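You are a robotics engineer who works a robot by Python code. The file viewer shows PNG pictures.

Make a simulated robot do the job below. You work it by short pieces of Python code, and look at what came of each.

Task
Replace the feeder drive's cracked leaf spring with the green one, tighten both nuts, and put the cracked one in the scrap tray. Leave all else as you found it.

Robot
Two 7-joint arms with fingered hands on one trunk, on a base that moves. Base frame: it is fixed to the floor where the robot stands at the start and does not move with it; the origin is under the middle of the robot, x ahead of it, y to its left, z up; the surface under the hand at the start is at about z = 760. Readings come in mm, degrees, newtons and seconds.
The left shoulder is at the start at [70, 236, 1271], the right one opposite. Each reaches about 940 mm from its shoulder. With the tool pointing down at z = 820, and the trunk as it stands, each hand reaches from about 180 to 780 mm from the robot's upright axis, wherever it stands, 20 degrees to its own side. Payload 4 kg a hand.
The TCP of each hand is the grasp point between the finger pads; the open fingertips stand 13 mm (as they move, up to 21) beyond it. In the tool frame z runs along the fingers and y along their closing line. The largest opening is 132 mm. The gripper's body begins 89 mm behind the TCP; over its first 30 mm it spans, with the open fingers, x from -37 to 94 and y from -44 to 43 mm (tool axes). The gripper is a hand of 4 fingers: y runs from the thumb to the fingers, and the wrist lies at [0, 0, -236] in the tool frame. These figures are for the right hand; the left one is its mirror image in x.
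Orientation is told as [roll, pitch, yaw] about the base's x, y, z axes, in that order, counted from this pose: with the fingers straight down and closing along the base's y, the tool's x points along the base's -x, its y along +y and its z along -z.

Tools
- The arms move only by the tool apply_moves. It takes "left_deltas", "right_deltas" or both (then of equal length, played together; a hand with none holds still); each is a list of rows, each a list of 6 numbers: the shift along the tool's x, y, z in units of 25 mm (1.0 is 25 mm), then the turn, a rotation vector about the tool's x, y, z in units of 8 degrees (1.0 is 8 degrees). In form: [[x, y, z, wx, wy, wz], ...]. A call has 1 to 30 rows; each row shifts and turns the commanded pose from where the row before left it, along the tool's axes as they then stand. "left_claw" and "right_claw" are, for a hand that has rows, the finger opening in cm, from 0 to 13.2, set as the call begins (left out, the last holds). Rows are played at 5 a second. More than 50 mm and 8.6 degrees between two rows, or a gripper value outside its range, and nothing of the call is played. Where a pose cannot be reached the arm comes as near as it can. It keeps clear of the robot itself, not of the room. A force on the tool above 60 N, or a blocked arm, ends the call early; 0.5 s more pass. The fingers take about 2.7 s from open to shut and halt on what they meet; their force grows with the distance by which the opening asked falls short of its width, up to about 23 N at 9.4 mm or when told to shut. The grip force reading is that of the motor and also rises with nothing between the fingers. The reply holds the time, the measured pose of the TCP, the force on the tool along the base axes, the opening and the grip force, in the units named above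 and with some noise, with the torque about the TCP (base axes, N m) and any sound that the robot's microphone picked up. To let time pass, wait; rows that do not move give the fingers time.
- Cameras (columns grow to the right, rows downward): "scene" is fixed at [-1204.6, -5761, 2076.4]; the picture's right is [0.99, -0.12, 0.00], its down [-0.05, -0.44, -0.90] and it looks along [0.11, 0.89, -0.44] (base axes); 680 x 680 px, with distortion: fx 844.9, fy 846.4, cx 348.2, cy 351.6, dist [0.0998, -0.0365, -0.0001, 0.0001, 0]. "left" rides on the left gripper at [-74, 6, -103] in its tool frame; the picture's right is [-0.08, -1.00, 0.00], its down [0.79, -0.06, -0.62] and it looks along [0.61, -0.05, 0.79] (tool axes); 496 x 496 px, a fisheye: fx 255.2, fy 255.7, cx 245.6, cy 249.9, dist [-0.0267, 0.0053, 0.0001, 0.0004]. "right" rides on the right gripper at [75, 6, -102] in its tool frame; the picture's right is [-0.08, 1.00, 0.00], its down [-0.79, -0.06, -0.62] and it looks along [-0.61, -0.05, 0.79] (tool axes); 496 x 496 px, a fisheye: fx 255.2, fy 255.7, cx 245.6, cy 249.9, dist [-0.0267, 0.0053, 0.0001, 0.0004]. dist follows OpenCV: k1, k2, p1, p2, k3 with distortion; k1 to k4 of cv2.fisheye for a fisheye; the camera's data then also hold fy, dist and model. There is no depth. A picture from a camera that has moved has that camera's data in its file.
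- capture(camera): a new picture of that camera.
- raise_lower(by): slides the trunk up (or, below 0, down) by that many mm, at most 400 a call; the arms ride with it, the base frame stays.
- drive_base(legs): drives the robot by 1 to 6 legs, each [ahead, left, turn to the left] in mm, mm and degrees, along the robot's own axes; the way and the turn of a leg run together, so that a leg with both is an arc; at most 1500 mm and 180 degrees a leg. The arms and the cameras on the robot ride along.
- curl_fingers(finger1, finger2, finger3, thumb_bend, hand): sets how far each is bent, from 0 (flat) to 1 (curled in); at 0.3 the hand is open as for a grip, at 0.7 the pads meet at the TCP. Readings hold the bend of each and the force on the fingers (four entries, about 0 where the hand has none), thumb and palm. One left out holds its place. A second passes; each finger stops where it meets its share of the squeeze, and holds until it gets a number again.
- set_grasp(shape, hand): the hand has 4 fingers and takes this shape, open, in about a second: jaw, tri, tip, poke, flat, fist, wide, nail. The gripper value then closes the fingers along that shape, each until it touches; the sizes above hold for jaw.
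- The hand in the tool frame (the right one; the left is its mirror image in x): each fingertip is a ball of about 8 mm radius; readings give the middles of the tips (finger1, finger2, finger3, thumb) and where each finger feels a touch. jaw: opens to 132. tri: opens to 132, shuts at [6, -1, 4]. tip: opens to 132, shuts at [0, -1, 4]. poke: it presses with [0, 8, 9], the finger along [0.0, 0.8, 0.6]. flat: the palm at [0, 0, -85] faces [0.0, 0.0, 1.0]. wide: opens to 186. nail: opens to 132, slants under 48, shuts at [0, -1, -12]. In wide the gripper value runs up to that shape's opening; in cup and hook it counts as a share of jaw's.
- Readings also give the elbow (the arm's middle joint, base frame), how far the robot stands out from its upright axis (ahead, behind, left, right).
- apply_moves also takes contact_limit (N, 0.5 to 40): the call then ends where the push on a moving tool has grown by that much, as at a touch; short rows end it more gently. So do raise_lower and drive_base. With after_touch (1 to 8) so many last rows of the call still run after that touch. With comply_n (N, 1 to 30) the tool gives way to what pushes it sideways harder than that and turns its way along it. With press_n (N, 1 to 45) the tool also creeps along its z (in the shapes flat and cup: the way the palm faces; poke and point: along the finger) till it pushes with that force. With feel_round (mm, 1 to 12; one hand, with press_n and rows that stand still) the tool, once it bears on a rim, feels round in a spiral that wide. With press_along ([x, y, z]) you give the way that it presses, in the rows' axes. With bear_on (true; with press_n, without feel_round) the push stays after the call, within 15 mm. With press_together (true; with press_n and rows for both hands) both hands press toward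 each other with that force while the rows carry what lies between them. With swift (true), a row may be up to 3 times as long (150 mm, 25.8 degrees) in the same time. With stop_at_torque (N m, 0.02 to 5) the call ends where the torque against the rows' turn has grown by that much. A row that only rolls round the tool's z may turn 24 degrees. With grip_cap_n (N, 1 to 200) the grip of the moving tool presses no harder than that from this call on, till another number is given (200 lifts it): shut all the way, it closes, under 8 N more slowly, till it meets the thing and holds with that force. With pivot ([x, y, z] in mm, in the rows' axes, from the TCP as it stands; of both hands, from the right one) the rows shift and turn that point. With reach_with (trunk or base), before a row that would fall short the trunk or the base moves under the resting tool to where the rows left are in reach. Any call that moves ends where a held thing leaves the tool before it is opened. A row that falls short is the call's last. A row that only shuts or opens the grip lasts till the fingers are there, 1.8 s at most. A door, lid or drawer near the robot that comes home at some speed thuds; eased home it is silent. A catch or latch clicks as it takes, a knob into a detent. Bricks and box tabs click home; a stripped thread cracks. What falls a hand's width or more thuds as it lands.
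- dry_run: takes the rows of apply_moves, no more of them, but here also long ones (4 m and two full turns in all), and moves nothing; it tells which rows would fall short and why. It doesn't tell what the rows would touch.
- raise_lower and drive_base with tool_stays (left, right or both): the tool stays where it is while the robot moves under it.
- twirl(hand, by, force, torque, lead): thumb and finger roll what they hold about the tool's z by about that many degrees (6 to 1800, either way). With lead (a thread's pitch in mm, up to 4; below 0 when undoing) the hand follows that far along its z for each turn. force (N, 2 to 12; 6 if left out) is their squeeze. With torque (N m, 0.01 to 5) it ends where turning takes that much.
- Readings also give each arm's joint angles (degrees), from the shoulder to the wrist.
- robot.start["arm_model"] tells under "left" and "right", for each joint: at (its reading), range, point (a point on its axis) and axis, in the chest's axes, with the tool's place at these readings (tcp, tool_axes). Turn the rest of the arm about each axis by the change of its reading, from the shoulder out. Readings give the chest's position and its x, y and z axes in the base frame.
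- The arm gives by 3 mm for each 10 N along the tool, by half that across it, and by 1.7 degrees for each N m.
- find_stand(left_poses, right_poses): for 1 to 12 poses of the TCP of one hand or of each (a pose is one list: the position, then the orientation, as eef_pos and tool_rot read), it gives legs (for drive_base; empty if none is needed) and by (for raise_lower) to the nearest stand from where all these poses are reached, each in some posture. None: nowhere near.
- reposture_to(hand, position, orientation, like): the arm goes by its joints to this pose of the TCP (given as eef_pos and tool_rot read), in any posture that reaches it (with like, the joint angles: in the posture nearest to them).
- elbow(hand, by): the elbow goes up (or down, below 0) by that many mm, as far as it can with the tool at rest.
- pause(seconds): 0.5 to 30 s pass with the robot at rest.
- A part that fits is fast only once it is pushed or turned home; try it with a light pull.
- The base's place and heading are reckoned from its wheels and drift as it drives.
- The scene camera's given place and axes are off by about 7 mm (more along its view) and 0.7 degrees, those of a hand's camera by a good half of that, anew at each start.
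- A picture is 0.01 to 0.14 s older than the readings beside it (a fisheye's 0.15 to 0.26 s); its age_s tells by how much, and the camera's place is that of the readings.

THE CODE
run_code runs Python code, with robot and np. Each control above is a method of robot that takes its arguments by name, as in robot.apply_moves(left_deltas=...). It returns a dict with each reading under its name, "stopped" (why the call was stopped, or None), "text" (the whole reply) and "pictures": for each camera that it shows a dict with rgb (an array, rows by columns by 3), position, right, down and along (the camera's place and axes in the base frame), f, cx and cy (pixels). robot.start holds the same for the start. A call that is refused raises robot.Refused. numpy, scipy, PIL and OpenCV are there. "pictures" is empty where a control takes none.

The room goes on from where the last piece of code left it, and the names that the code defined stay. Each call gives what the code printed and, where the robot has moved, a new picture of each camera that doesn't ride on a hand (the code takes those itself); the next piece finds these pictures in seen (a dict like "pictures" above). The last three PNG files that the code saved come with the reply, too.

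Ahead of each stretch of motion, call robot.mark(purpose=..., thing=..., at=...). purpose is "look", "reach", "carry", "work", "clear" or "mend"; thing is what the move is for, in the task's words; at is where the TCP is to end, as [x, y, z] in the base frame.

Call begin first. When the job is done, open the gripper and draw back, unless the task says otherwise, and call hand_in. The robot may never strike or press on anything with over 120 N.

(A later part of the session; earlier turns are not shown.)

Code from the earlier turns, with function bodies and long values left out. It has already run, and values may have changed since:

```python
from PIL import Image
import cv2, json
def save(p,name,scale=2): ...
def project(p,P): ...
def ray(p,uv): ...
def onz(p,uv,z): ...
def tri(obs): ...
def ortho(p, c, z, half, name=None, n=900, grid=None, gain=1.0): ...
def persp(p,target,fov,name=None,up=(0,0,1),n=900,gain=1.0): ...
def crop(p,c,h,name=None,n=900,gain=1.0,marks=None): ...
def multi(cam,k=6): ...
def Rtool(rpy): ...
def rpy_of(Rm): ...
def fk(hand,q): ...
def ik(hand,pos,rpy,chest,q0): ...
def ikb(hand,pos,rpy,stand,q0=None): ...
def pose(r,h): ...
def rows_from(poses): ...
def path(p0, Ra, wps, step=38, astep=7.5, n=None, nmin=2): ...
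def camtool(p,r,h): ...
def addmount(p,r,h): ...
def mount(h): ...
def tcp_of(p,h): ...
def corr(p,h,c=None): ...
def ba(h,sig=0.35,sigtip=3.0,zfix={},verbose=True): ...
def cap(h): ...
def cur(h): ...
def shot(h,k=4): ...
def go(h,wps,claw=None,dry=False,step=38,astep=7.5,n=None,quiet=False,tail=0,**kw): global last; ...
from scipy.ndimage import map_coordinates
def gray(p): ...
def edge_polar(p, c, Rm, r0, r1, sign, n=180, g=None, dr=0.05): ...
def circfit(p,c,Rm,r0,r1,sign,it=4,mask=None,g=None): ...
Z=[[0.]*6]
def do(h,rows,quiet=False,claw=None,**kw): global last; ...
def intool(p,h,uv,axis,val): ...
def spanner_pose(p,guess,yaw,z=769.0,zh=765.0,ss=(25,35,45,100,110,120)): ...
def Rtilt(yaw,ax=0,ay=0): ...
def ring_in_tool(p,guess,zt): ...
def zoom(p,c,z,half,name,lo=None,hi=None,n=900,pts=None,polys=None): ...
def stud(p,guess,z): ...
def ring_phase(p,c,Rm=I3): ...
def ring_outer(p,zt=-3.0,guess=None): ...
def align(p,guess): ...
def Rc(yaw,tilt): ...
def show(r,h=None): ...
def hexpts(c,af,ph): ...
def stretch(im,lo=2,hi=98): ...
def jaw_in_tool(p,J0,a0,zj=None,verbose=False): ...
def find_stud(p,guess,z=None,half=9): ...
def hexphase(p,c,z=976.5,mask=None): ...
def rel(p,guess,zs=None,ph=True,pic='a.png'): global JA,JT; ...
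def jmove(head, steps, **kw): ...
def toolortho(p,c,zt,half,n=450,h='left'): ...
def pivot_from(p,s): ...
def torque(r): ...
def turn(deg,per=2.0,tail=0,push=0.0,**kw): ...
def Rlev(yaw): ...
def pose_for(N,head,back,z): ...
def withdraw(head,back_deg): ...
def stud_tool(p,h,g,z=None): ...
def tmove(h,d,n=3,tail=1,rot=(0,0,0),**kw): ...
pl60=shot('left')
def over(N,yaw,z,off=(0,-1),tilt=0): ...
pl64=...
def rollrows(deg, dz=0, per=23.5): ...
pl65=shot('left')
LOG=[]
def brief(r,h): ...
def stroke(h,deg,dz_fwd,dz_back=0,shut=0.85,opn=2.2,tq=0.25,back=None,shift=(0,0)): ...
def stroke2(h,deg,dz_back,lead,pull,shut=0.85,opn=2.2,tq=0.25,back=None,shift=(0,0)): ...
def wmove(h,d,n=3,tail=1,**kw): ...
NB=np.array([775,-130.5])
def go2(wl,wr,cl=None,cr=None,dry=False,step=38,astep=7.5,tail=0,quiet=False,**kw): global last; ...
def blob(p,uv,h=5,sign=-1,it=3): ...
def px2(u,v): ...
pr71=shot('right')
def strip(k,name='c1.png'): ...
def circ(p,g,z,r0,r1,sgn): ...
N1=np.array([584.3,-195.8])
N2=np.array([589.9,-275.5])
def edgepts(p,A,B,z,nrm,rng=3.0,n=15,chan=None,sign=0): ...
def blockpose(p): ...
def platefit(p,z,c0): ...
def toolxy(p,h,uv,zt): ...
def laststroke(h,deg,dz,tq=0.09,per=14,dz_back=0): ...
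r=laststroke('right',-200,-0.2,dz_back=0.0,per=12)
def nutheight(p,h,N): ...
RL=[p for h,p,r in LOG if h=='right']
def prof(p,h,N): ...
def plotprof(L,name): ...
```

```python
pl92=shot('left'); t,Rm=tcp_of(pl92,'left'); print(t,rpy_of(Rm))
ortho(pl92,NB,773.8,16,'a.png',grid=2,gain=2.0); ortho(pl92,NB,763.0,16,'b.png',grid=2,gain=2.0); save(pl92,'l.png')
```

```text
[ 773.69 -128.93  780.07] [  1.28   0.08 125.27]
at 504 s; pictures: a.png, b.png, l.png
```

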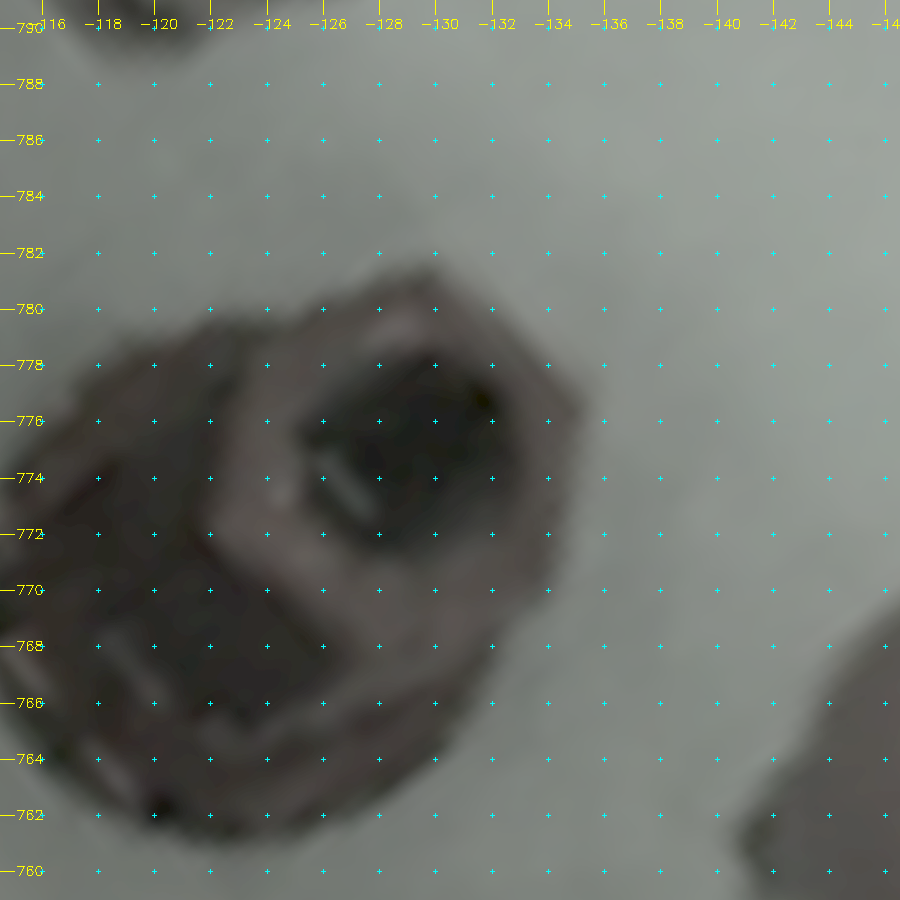

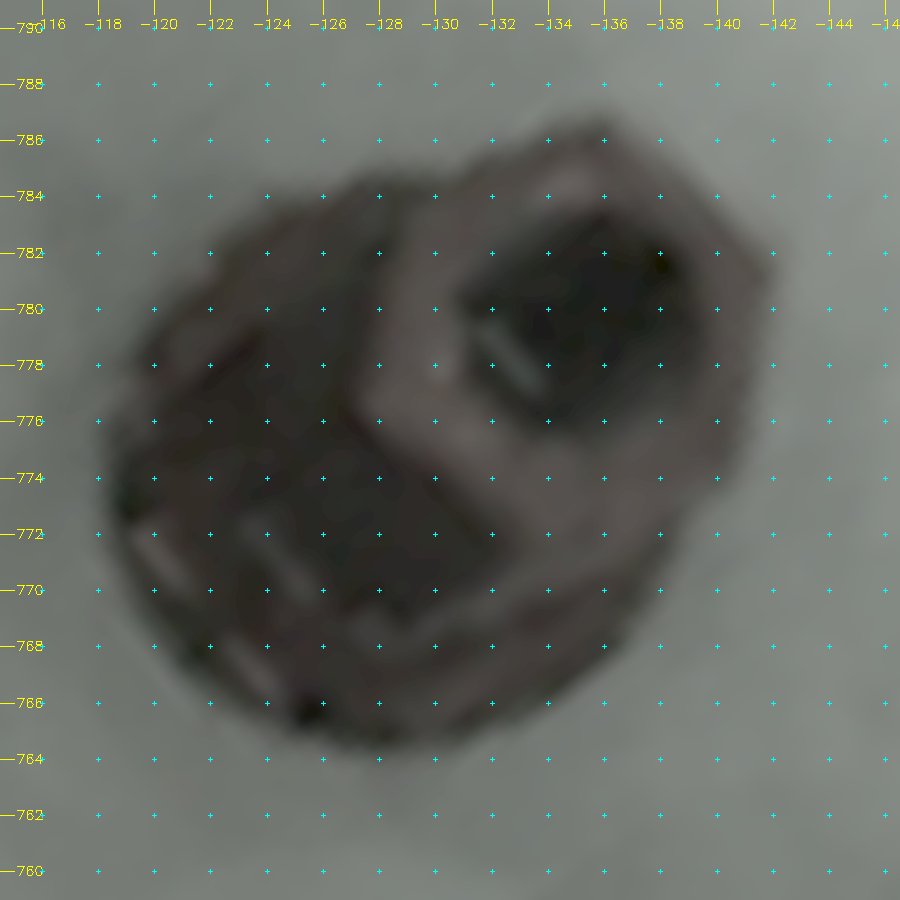

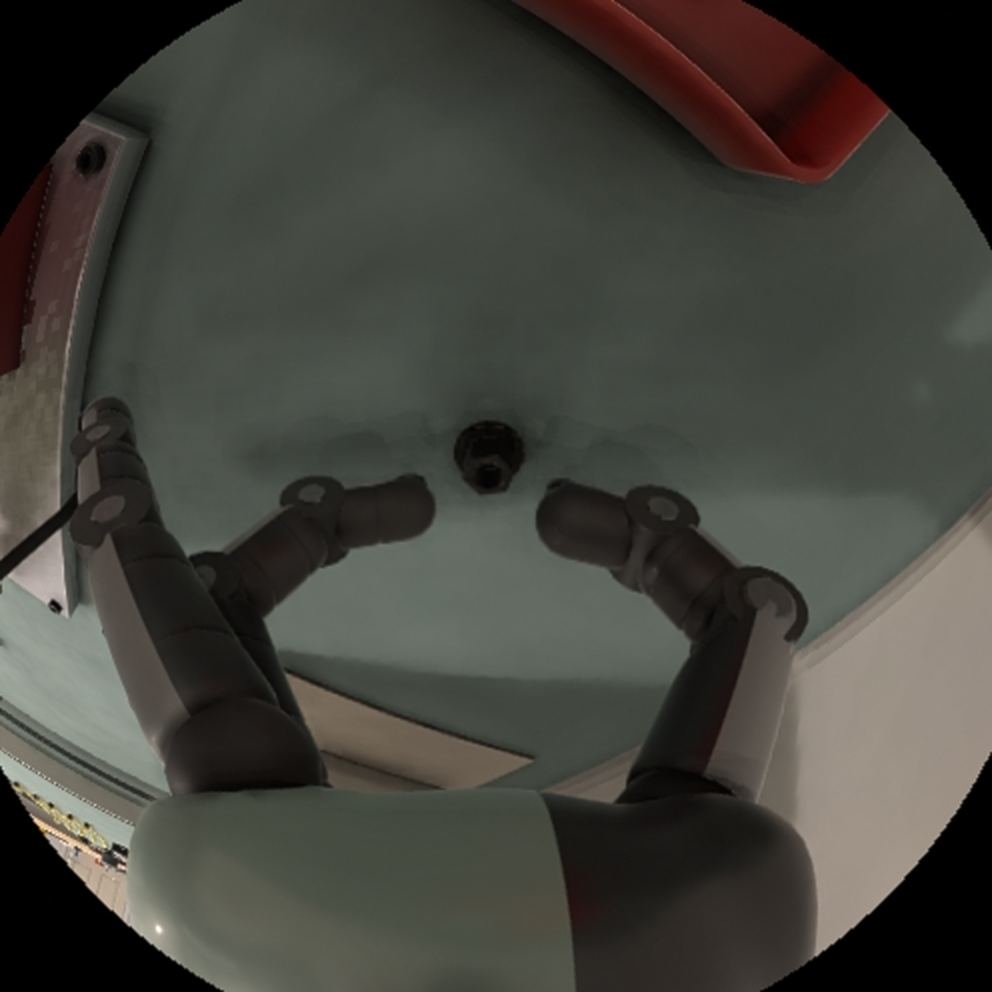

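```python
robot.mark(purpose='clear',thing='right nut',at=[570,-530,1020])
r=do('right',Z*2+[[0,0,-d/25,0,0,0] for d in (4,10,14)],claw=3.0,quiet=True); brief(r,'right')
pr93=shot('right',2); crop(pr93,(247,215),40,'c2.png',gain=1.5)
robot.mark(purpose='reach',thing='left nut',at=[774.5,-129,757])
t,Rm=cur('left')
wl=[(t+[0.15,-0.35,-19.8],Rm)]; wr=[((592,-330,1012),(0,0,62)),((570,-530,1020),(0,0,75))]
d=go2(wl,wr,dry=True,step=36)
if 'every row' in d['text']:
    r=go2(wl,wr,step=36,quiet=True); brief(r,'left'); brief(r,'right')
    if not r['stopped']:
        r=do('left',Z*4,press_n=4,quiet=True); brief(r,'left')
        r=do('left',Z*6,claw=0.85,press_n=5,grip_cap_n=12)
        LOG.append(('left',shot('left',2),r)); strip(1)
```

```text
t 506.1 None [587.9, -274.4, 991.0] 59.3 F [0.2, -0.1, -0.3] Mz 0.02 gap 29.5 ff 0.0 0.0 None None 
10 rows every row is in reach
left fingertips at the last pose, as now bent (base frame): [[678.0, -169.0, 775.0], [758.0, -141.0, 772.0], [704.0, -207.0, 775.0], [792.0, -116.0, 773.0]]
right fingertips at the last pose, as now bent (base frame): [[472.0, -527.0, 1027.0], [551.0, -525.0, 1029.0], [481.0, -482.0, 1030.0], [597.0, -537.0, 1030.0]]
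 t 509.1 None [774.8, -130.1, 761.1] 125.2 F [0.8, 0.1, -0.5] Mz 0.03 gap 24.4 ff 0.0 0.0 None None 
 t 509.1 None [572.4, -531.4, 1019.5] 74.8 F [-0.4, 0.6, 0.1] Mz 0.03 gap 29.5 ff 0.0 0.1 None None 
 t 510.1 None [774.6, -129.6, 757.5] 125.4 F [1.0, -0.8, 2.4] Mz 0.01 gap 24.7 ff 0.1 2.2 None [0.2, -21.6, -2.6] 
t 512.6 stopped None
left [771.5, -132.0, 757.0] [2.0, 0.2, 125.1] F [-2.1, 0.1, 6.5] M [-0.16, 0.26, 0.01] gap 13.8 grip 12.1 nail
   ff [2.1, 9.0, 1.2, 0.1, 10.2, 0.0] tips [[-22.8, 94.6, -5.9], [-0.1, 13.8, -10.7], [22.3, 95.0, -5.9], [0.2, -18.0, -12.9]] touch [[-23.1, 93.7, 0.6], [1.3, 9.3, -3.9], [23.6, 94.7, 1.2], [1.0, -12.3, -4.4]]
   cur [ 772.36 -131.9   757.37] [  2.     0.11 125.17]
at 513 s; pictures: scene, c2.png, c1.png
```

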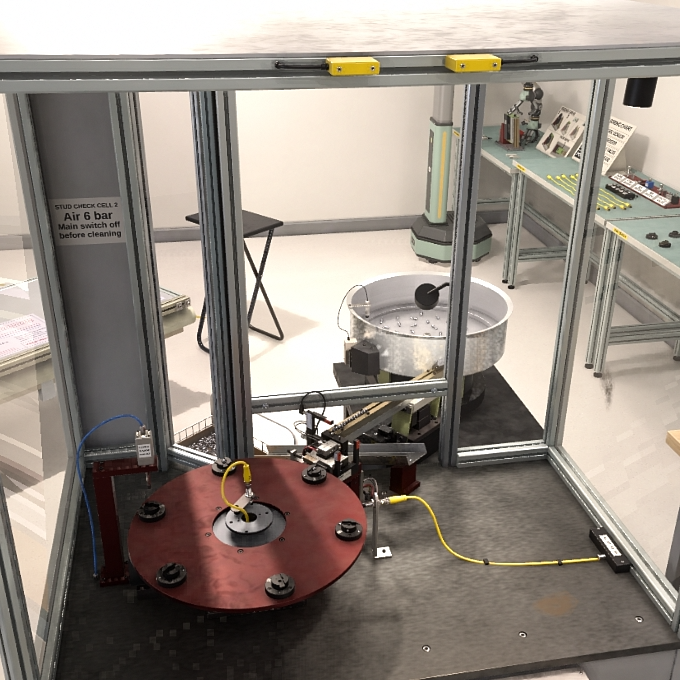

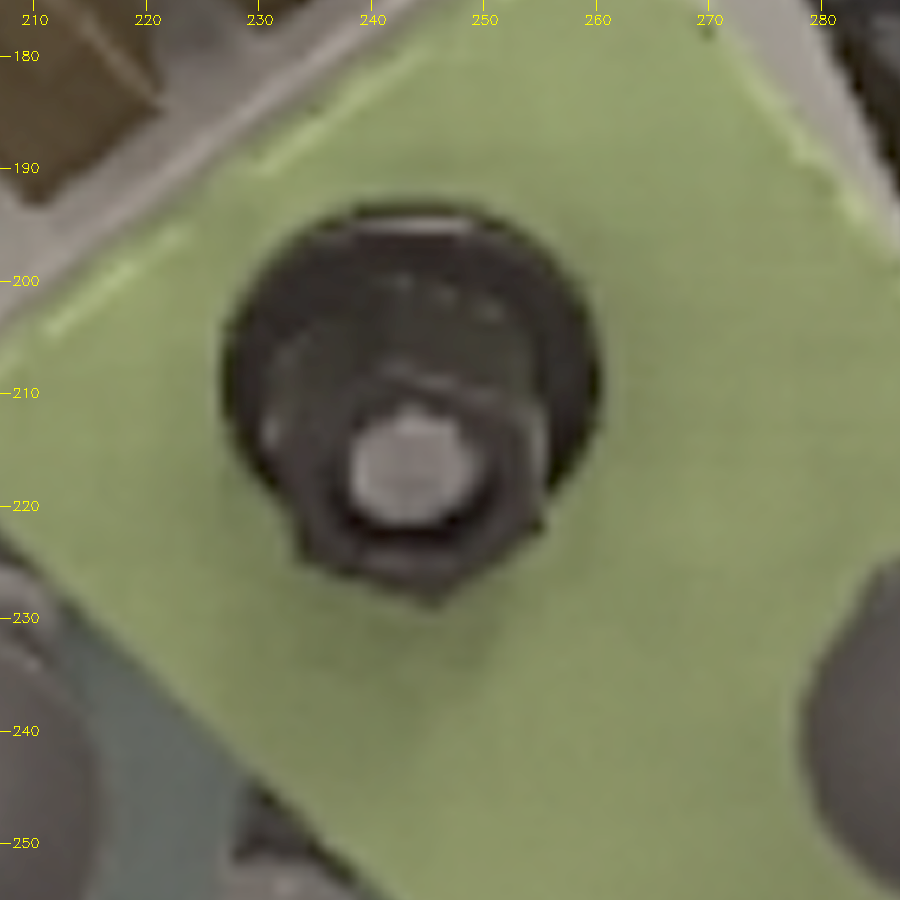

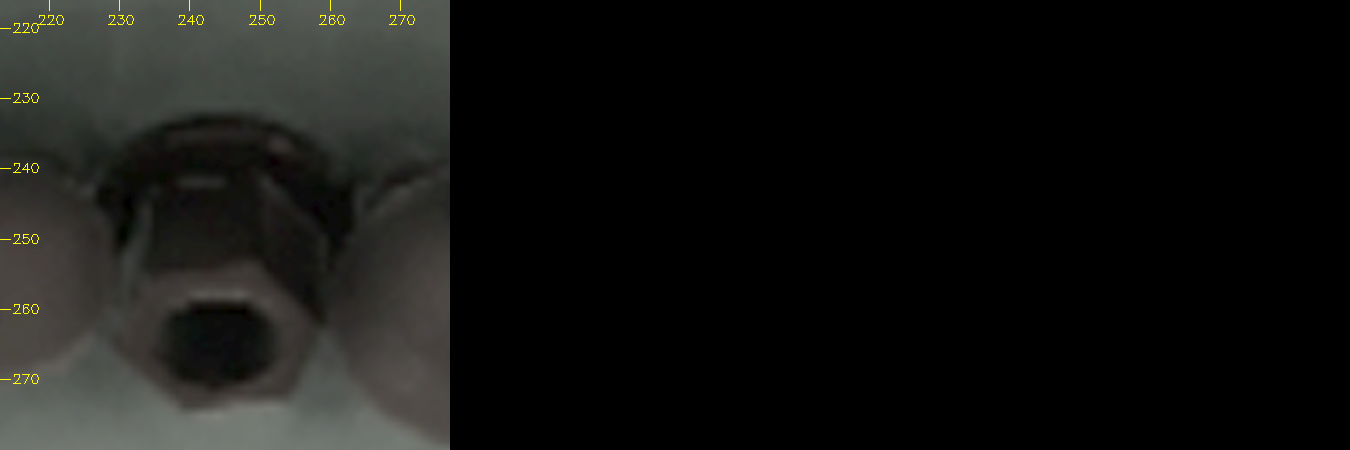

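```python
robot.mark(purpose='carry',thing='left nut',at=[584,-196,968])
r=do('left',[[0,0,-d/25,0,0,0] for d in (1,2,4,6,8,8)]+Z,quiet=True); brief(r,'left')
LOG.append(('left',shot('left',2),r))
if not r['stopped'] and r['left_finger forces'][1]>3:
    w=[((772,-132,860),(0,0,127)),((742,-140,965),(0,0,130)),((655,-170,1008),(0,0,133)),((592,-193,1002),(0,0,135)),over(N1,135,990,off=(0.5,-1.2))]
    r=go('left',w,step=28,tail=3)
    pl94=shot('left'); LOG.append(('left',pl94,r)); crop(pl94,(245,235),45,'c2.png',gain=1.7)
strip(3)
```

```text
t 514.2 None [775.0, -129.2, 784.5] 125.2 F [0.5, -0.3, 0.3] Mz 0.01 gap 13.2 ff 10.3 10.3 [1.0, 9.7, -3.7] [2.2, -12.1, -4.3] 
t 518.7 stopped None
left [582.0, -196.0, 989.6] [0.2, -0.1, 135.1] F [0.6, 0.2, -0.5] M [0.04, 0.0, -0.03] gap 13.0 grip 10.8 nail
   ff [0.1, 8.8, 0.1, 0.0, 8.7, 0.0] tips [[-23.4, 76.6, 5.2], [-0.2, 13.7, -10.4], [22.6, 78.2, 2.6], [-0.2, -17.9, -11.9]] touch [None, [0.5, 8.6, -4.1], None, [1.9, -12.6, -4.1]]
   cur [ 582.95 -196.34  989.04] [  0.27   0.01 135.01]
at 519 s; pictures: scene, c2.png, c1.png
```

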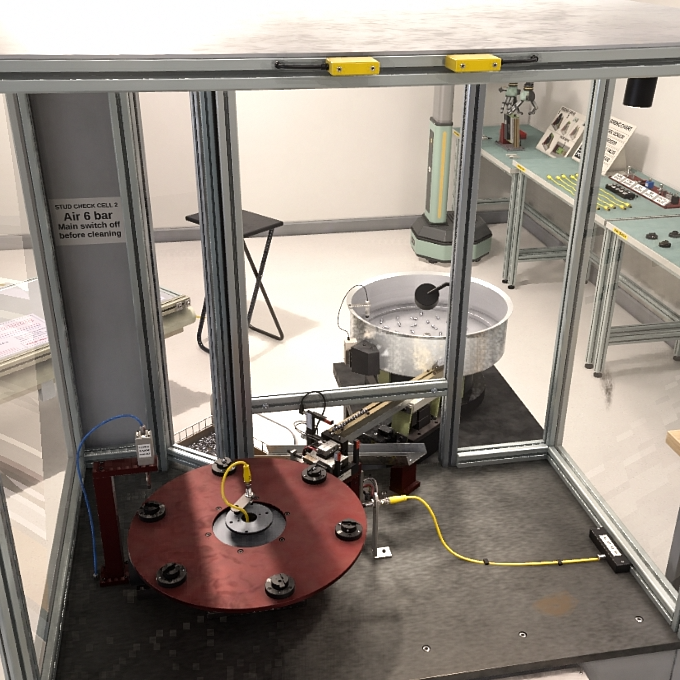

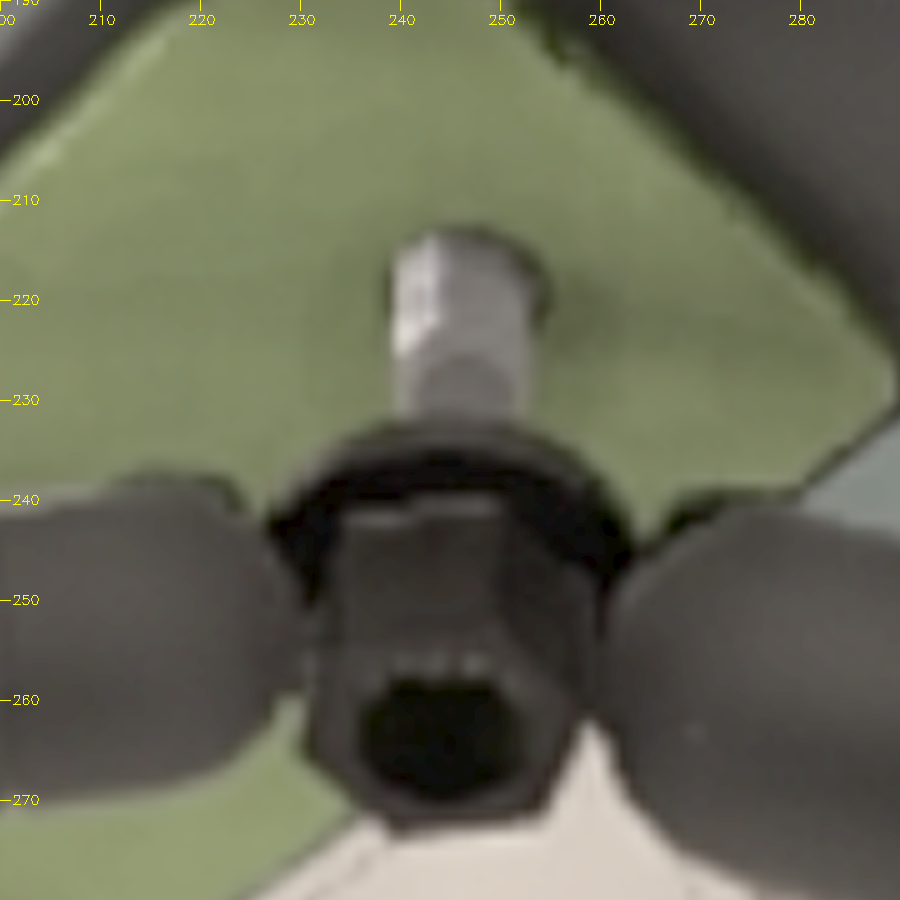

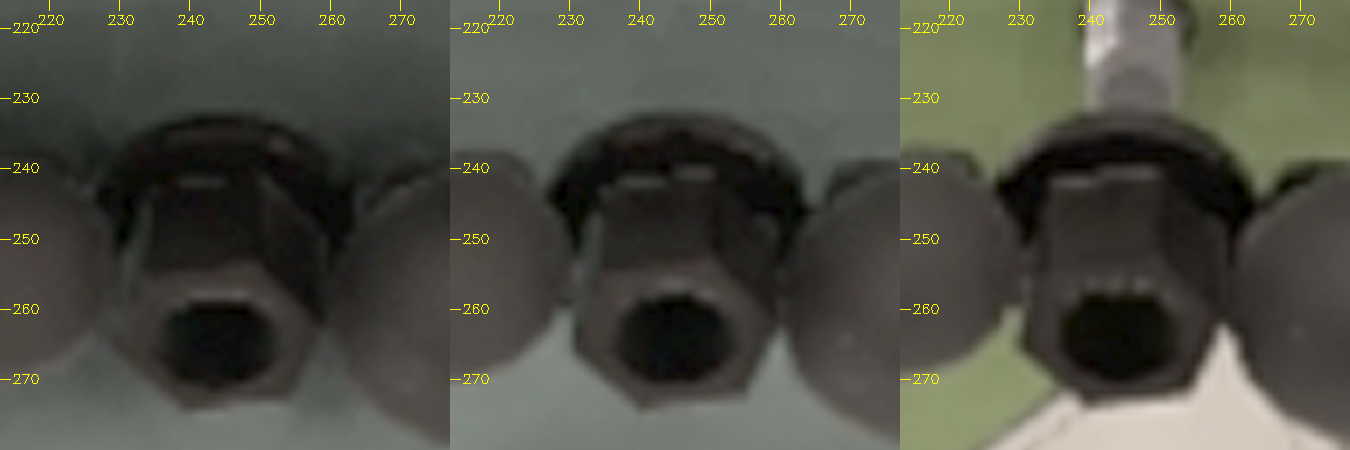

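```python
LL=[p for h,p,r in LOG if h=='left']
print('ref hole',toolxy(LL[5],'left',(244.5,260.5),-14.0),'edge',toolxy(LL[5],'left',(245,229.3),-1.0))
print('now hole',toolxy(pl94,'left',(244,263.7),-14.5),'edge',toolxy(pl94,'left',(245,231.8),-1.5))
print('stud top',toolxy(pl94,'left',(246.5,229.7),14.1),'stud base',toolxy(pl94,'left',(246.8,218.7),26.3))
print('earlier stud',toolxy(pl64,'left',(244.5,254.5),-10),toolxy(pl65,'left',(243.8,256.5),-10.3))
ortho(pl94,N1,975.2,12,'a.png',grid=2,gain=1.3); print(tcp_of(pl94,'left')[0]); print(np.round(blockpose(pl94),2))
```

```text
ref hole [ -0.51  -1.27 -14.  ] edge [-9.55 -0.92 -1.  ]
now hole [  1.09  -1.14 -14.5 ] edge [-8.39 -0.99 -1.5 ]
stud top [ 0.65 -2.53 14.1 ] stud base [ 0.75 -2.82 26.3 ]
earlier stud [ -0.91  -1.25 -10.  ] [  0.12  -0.98 -10.3 ]
[ 582.94 -196.33  989.05]
[40.25 -0.25 58.8  -0.75]
at 519 s; pictures: a.png
```

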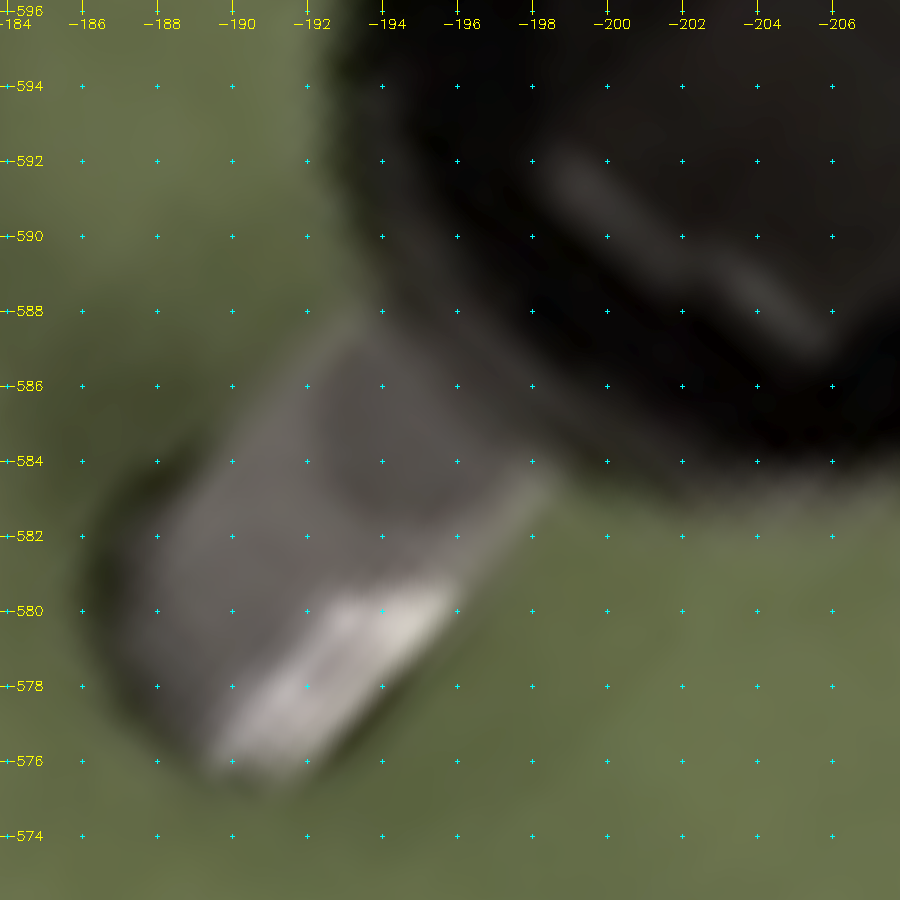

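```python
r=tmove('left',(-0.25,-1.45,12.3),n=3,tail=3,quiet=True); brief(r,'left')
pl95=shot('left'); crop(pl95,(245,240),35,'c2.png',gain=1.7); t=tcp_of(pl95,'left')[0]; print(t,np.round(blockpose(pl95),2))
ortho(pl95,N1,963,14,'a.png',grid=2,gain=1.3); ortho(pl94,N1,963,14,'b.png',grid=2,gain=1.3);
```

```text
t 520.0 None [582.5, -195.4, 974.6] 135.1 F [-0.2, -0.2, -0.6] Mz 0.02 gap 13.0 ff 9.0 8.8 [1.0, 9.1, -3.3] [1.9, -12.2, -3.6] 
[ 583.05 -194.15  974.55] [40.15  0.5  58.4  -0.8 ]
at 520 s; pictures: scene, c2.png, a.png, b.png
```

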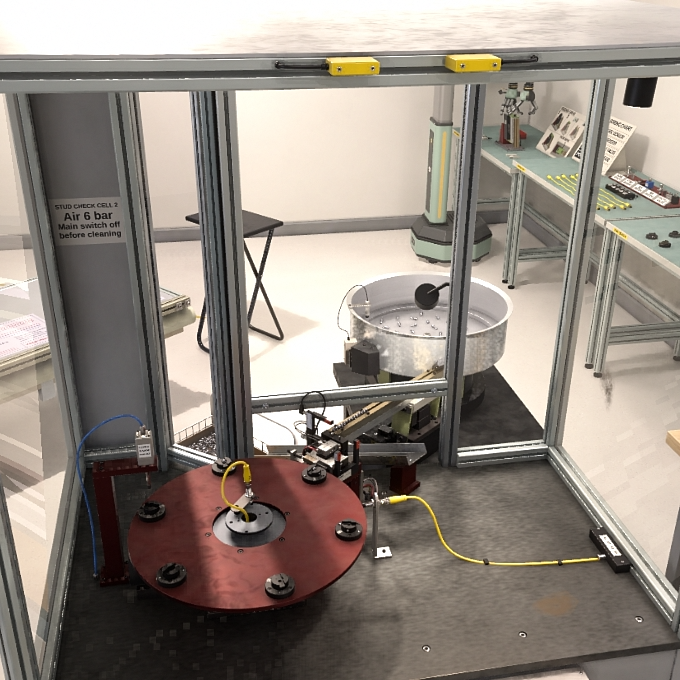

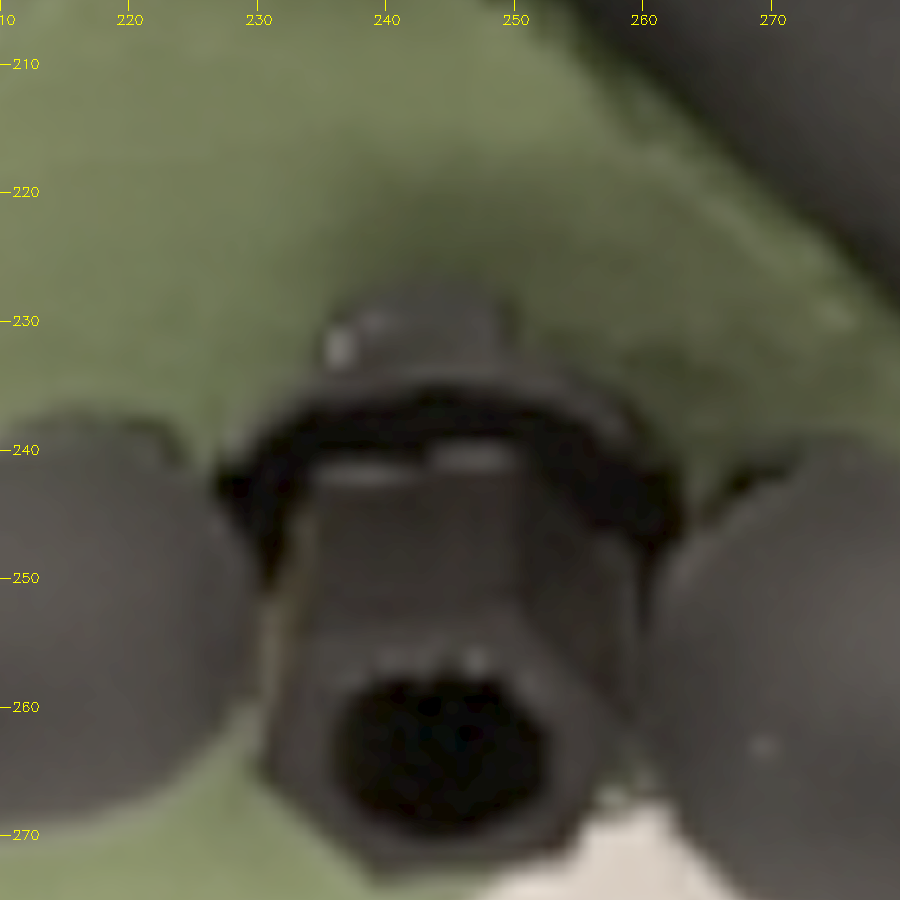

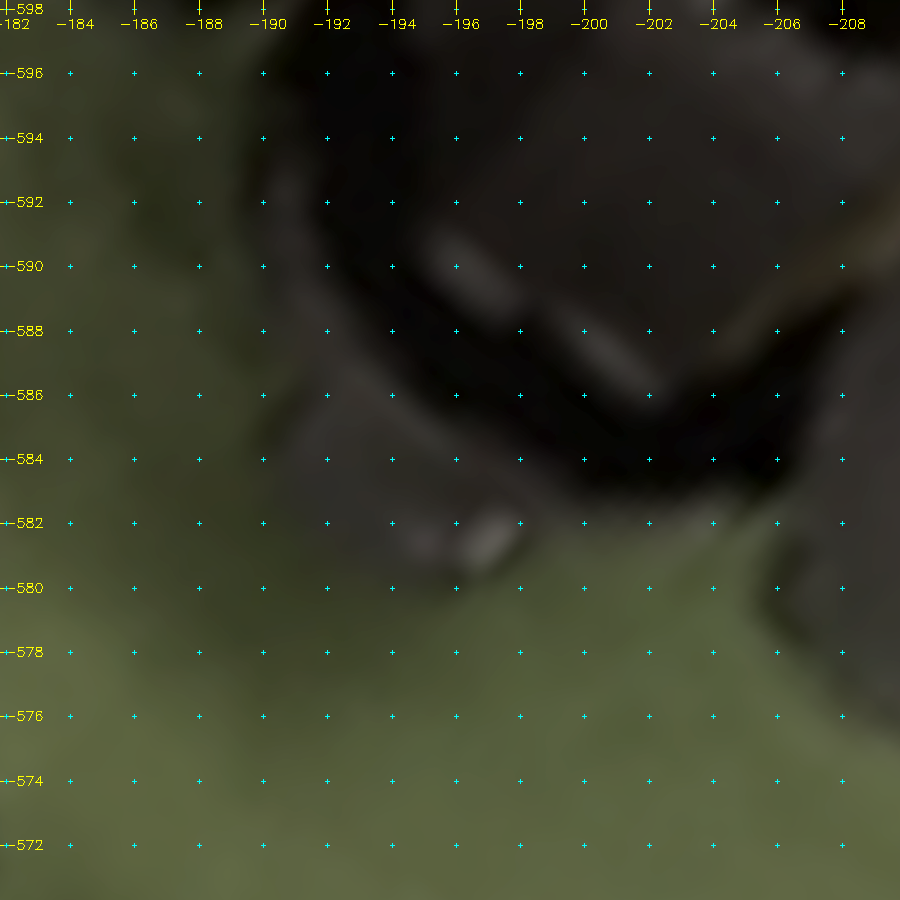

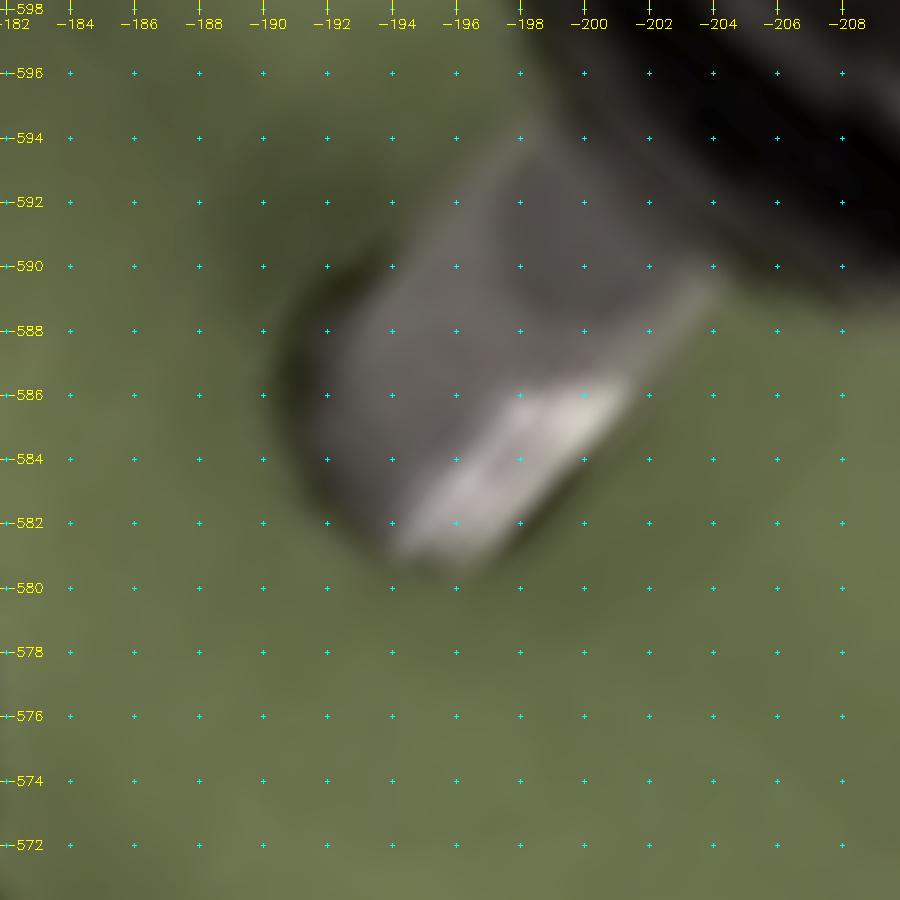

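```python
robot.mark(purpose='work',thing='left nut',at=[584,-196,962])
rows=[[0.4/25,0.7/25,0,0,0,0]]+Z+[[0,0,d/25,0,0,0] for d in (1,1,1.2,1.5,1.5,1.0)]+Z
r=do('left',rows,contact_limit=3,quiet=True); brief(r,'left')
LOG.append(('left',shot('left',2),r))
rows=[[0,0,0,0,0,d/8] for d in (6,10,12,12,10,6)]+Z*3
r=do('left',rows,press_n=3.2,pivot=[0.9,-1.05,0],stop_at_torque=0.08,quiet=True); brief(r,'left')
LOG.append(('left',shot('left',2),r)); strip(3)
```

```text
t 522.0 stopped in row 8 (left hand): the force on the tool changed by as much as was asked; the commanded pose now lies on the row's line, as far along as the tool got [582.4, -195.3, 973.0] 135.1 F [0.0, -1.0, 0.0] Mz -0.02 gap 12.6 ff 9.5 8.8 [0.8, 8.9, -3.6] [2.3, -12.5, -4.4] 
 t 524.0 None [583.7, -195.2, 969.6] 78.9 F [-0.4, -1.1, 0.0] Mz 0.01 gap 12.7 ff 10.1 9.1 [2.3, 9.4, -2.3] [2.4, -11.5, -4.2]
at 524 s; pictures: scene, c1.png
```

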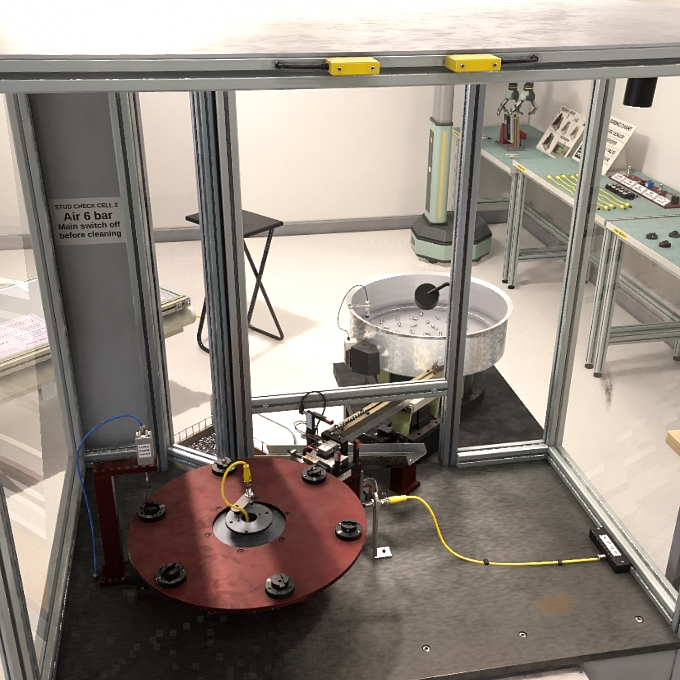

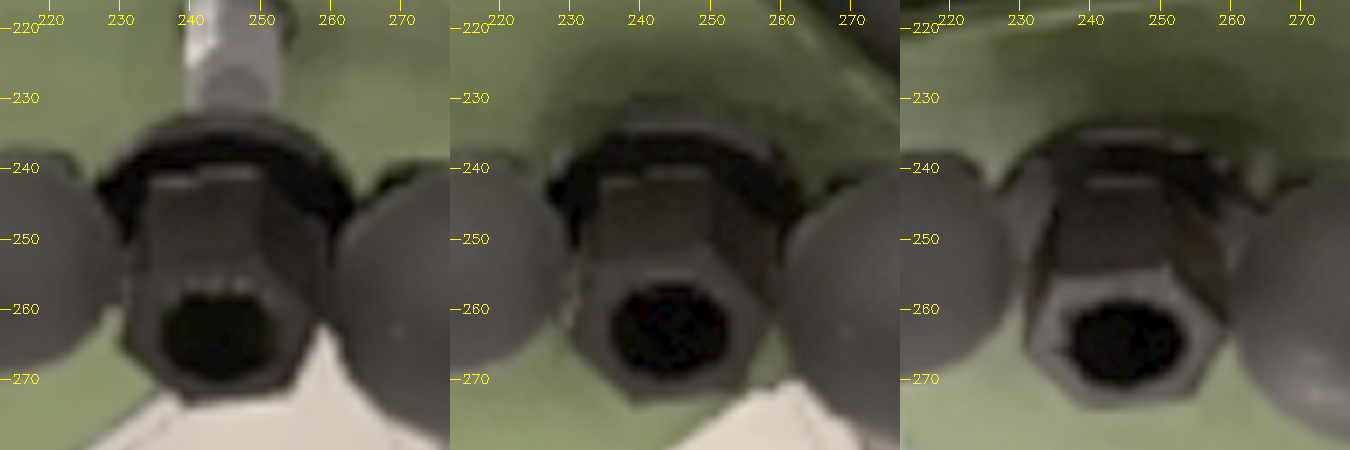

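```python
r=do('left',rollrows(-169,0,per=18)+Z*2,press_n=3,pivot=[1.2,-1.0,0],stop_at_torque=0.1,quiet=True); brief(r,'left')
LOG.append(('left',shot('left',2),r))
if not r['stopped']:
    r=stroke('left',-225,-0.78,dz_back=0.6,tq=0.12,shift=(-1.0,0))
if not r['stopped']:
    r=stroke('left',-225,-0.78,tq=0.12)
strip(3)
```

```text
t 526.8 None [586.4, -197.4, 968.7] -90.0 F [0.5, -5.2, 2.1] Mz 0.04 gap 13.6 ff 10.6 10.7 [2.0, 9.3, -3.2] [2.0, -11.7, -3.7] 
 t 531.8 None [583.8, -194.3, 968.0] 135.2 F [0.1, -0.2, 0.0] Mz 0.0 gap 21.8 ff 0.0 0.0 None None 
 t 535.1 None [584.0, -197.5, 968.1] -90.1 F [-0.7, -4.1, 3.1] Mz 0.03 gap 12.8 ff 9.6 10.2 [-0.2, 9.4, -2.8] [1.0, -12.4, -3.4] 
 t 539.6 None [583.2, -195.8, 967.7] 135.4 F [0.6, -0.2, 0.5] Mz -0.01 gap 21.0 ff 0.0 0.0 None None 
 t 543.0 None [585.1, -197.2, 966.8] -90.1 F [0.2, -4.7, 1.5] Mz 0.02 gap 13.4 ff 10.7 10.0 [-0.3, 9.4, -4.5] [1.4, -11.5, -4.4]
at 543 s; pictures: scene, c1.png
```

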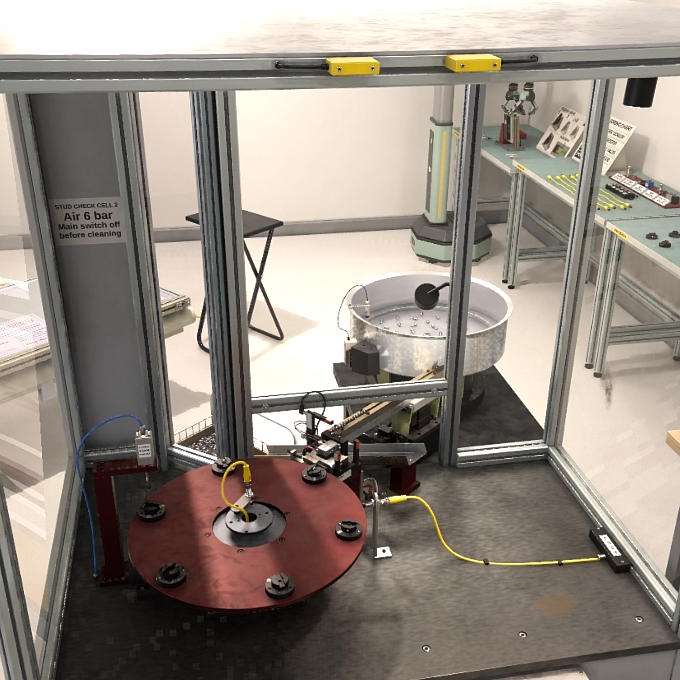

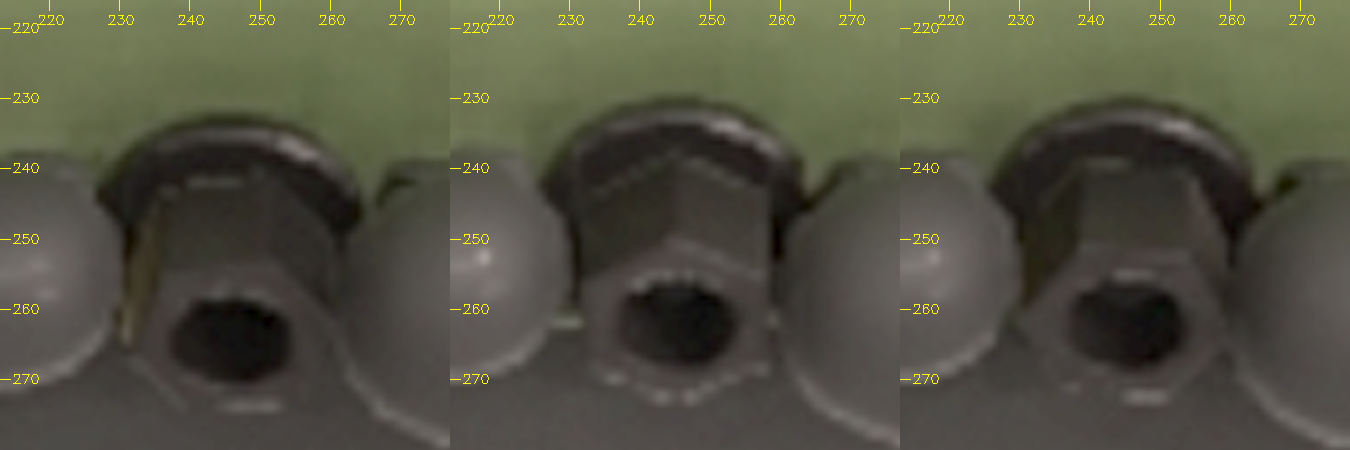

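```python
r=stroke('left',-225,-0.78,dz_back=-0.2,tq=0.12,shift=(0.45,0.35))
k=1
while k<5 and not r['stopped']:
    r=stroke('left',-225,-0.78,tq=0.12); k+=1
strip(6)
```

```text
t 547.6 None [584.5, -195.1, 968.4] 135.3 F [0.0, 0.3, -0.2] Mz 0.0 gap 22.6 ff 0.0 0.0 None None 
 t 551.1 None [584.5, -196.7, 966.2] -90.4 F [-1.0, -2.7, 1.7] Mz -0.02 gap 13.5 ff 9.5 10.3 [1.2, 10.6, -3.3] [0.2, -11.3, -3.0] 
 t 554.8 None [583.4, -195.1, 965.5] 135.3 F [0.8, -0.5, -0.2] Mz 0.0 gap 21.9 ff 0.1 0.0 None None 
 t 558.2 None [584.9, -197.0, 965.3] -90.2 F [-0.2, -3.1, 1.6] Mz 0.01 gap 14.0 ff 10.6 10.8 [0.6, 10.1, -4.6] [0.9, -10.8, -3.8] 
 t 561.9 None [584.7, -194.4, 963.6] 135.1 F [0.3, -0.9, 0.5] Mz -0.01 gap 22.1 ff 0.1 0.0 None None 
 t 565.4 None [585.3, -196.7, 964.1] -89.8 F [-0.2, -0.5, 2.3] Mz 0.02 gap 14.6 ff 10.4 10.5 [-0.5, 10.3, -4.2] [0.5, -11.8, -3.8] 
 t 569.1 None [583.9, -195.4, 964.8] 135.5 F [0.1, 0.1, 0.3] Mz -0.02 gap 22.5 ff 0.0 0.0 None None 
 t 572.7 None [585.4, -196.2, 963.3] -90.2 F [2.3, -4.7, 2.0] Mz 0.02 gap 14.0 ff 10.6 9.2 [1.0, 8.9, -3.8] [1.1, -10.5, -4.4] 
 t 576.8 None [584.8, -195.9, 962.1] 135.5 F [0.5, -0.6, 0.2] Mz 0.02 gap 22.6 ff 0.1 0.1 None None 
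 t 580.4 None [585.1, -197.8, 963.3] -90.0 F [0.0, -4.7, 4.7] Mz 0.02 gap 13.1 ff 11.5 10.7 [1.0, 10.0, -4.4] [0.8, -10.4, -3.0]
at 580 s; pictures: scene, c1.png
```

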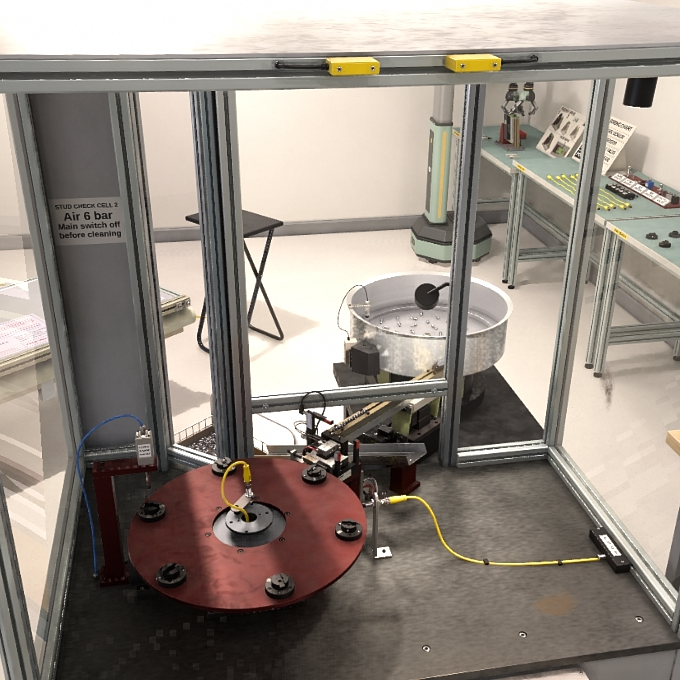

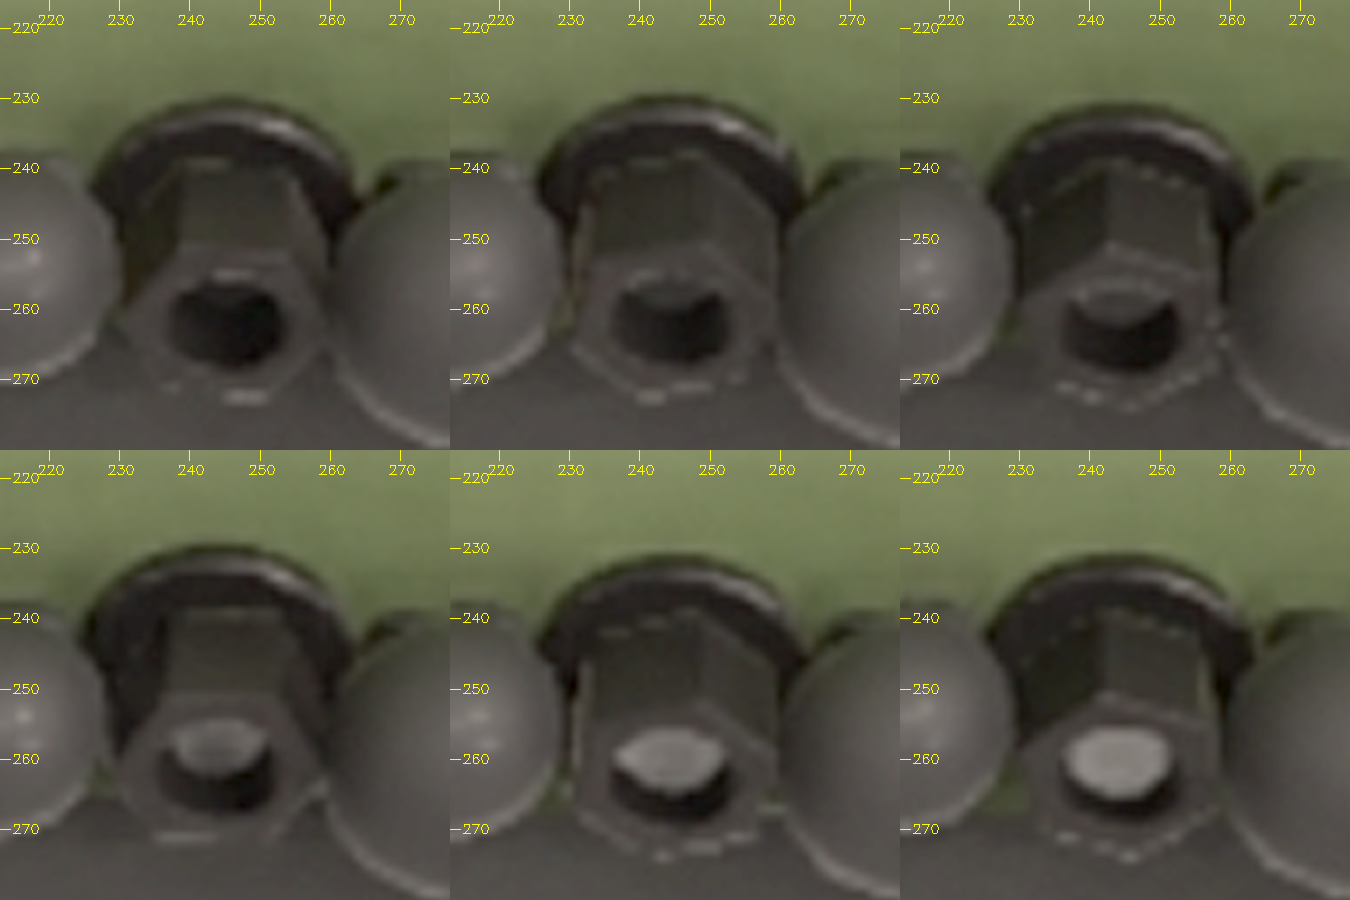

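```python
LL=[p for h,p,r in LOG if h=='left']
plotprof([prof(p,'left',N1) for p in [pl60,pl64]+LL[-3:]],'c1.png')
Image.fromarray(np.hstack([crop(pl60,(247,235),28,n=675,gain=1.6),crop(LL[-1],(244,252),30,n=675,gain=1.6)])).save('c2.png')
```

```text
at 580 s; pictures: c1.png, c2.png
```

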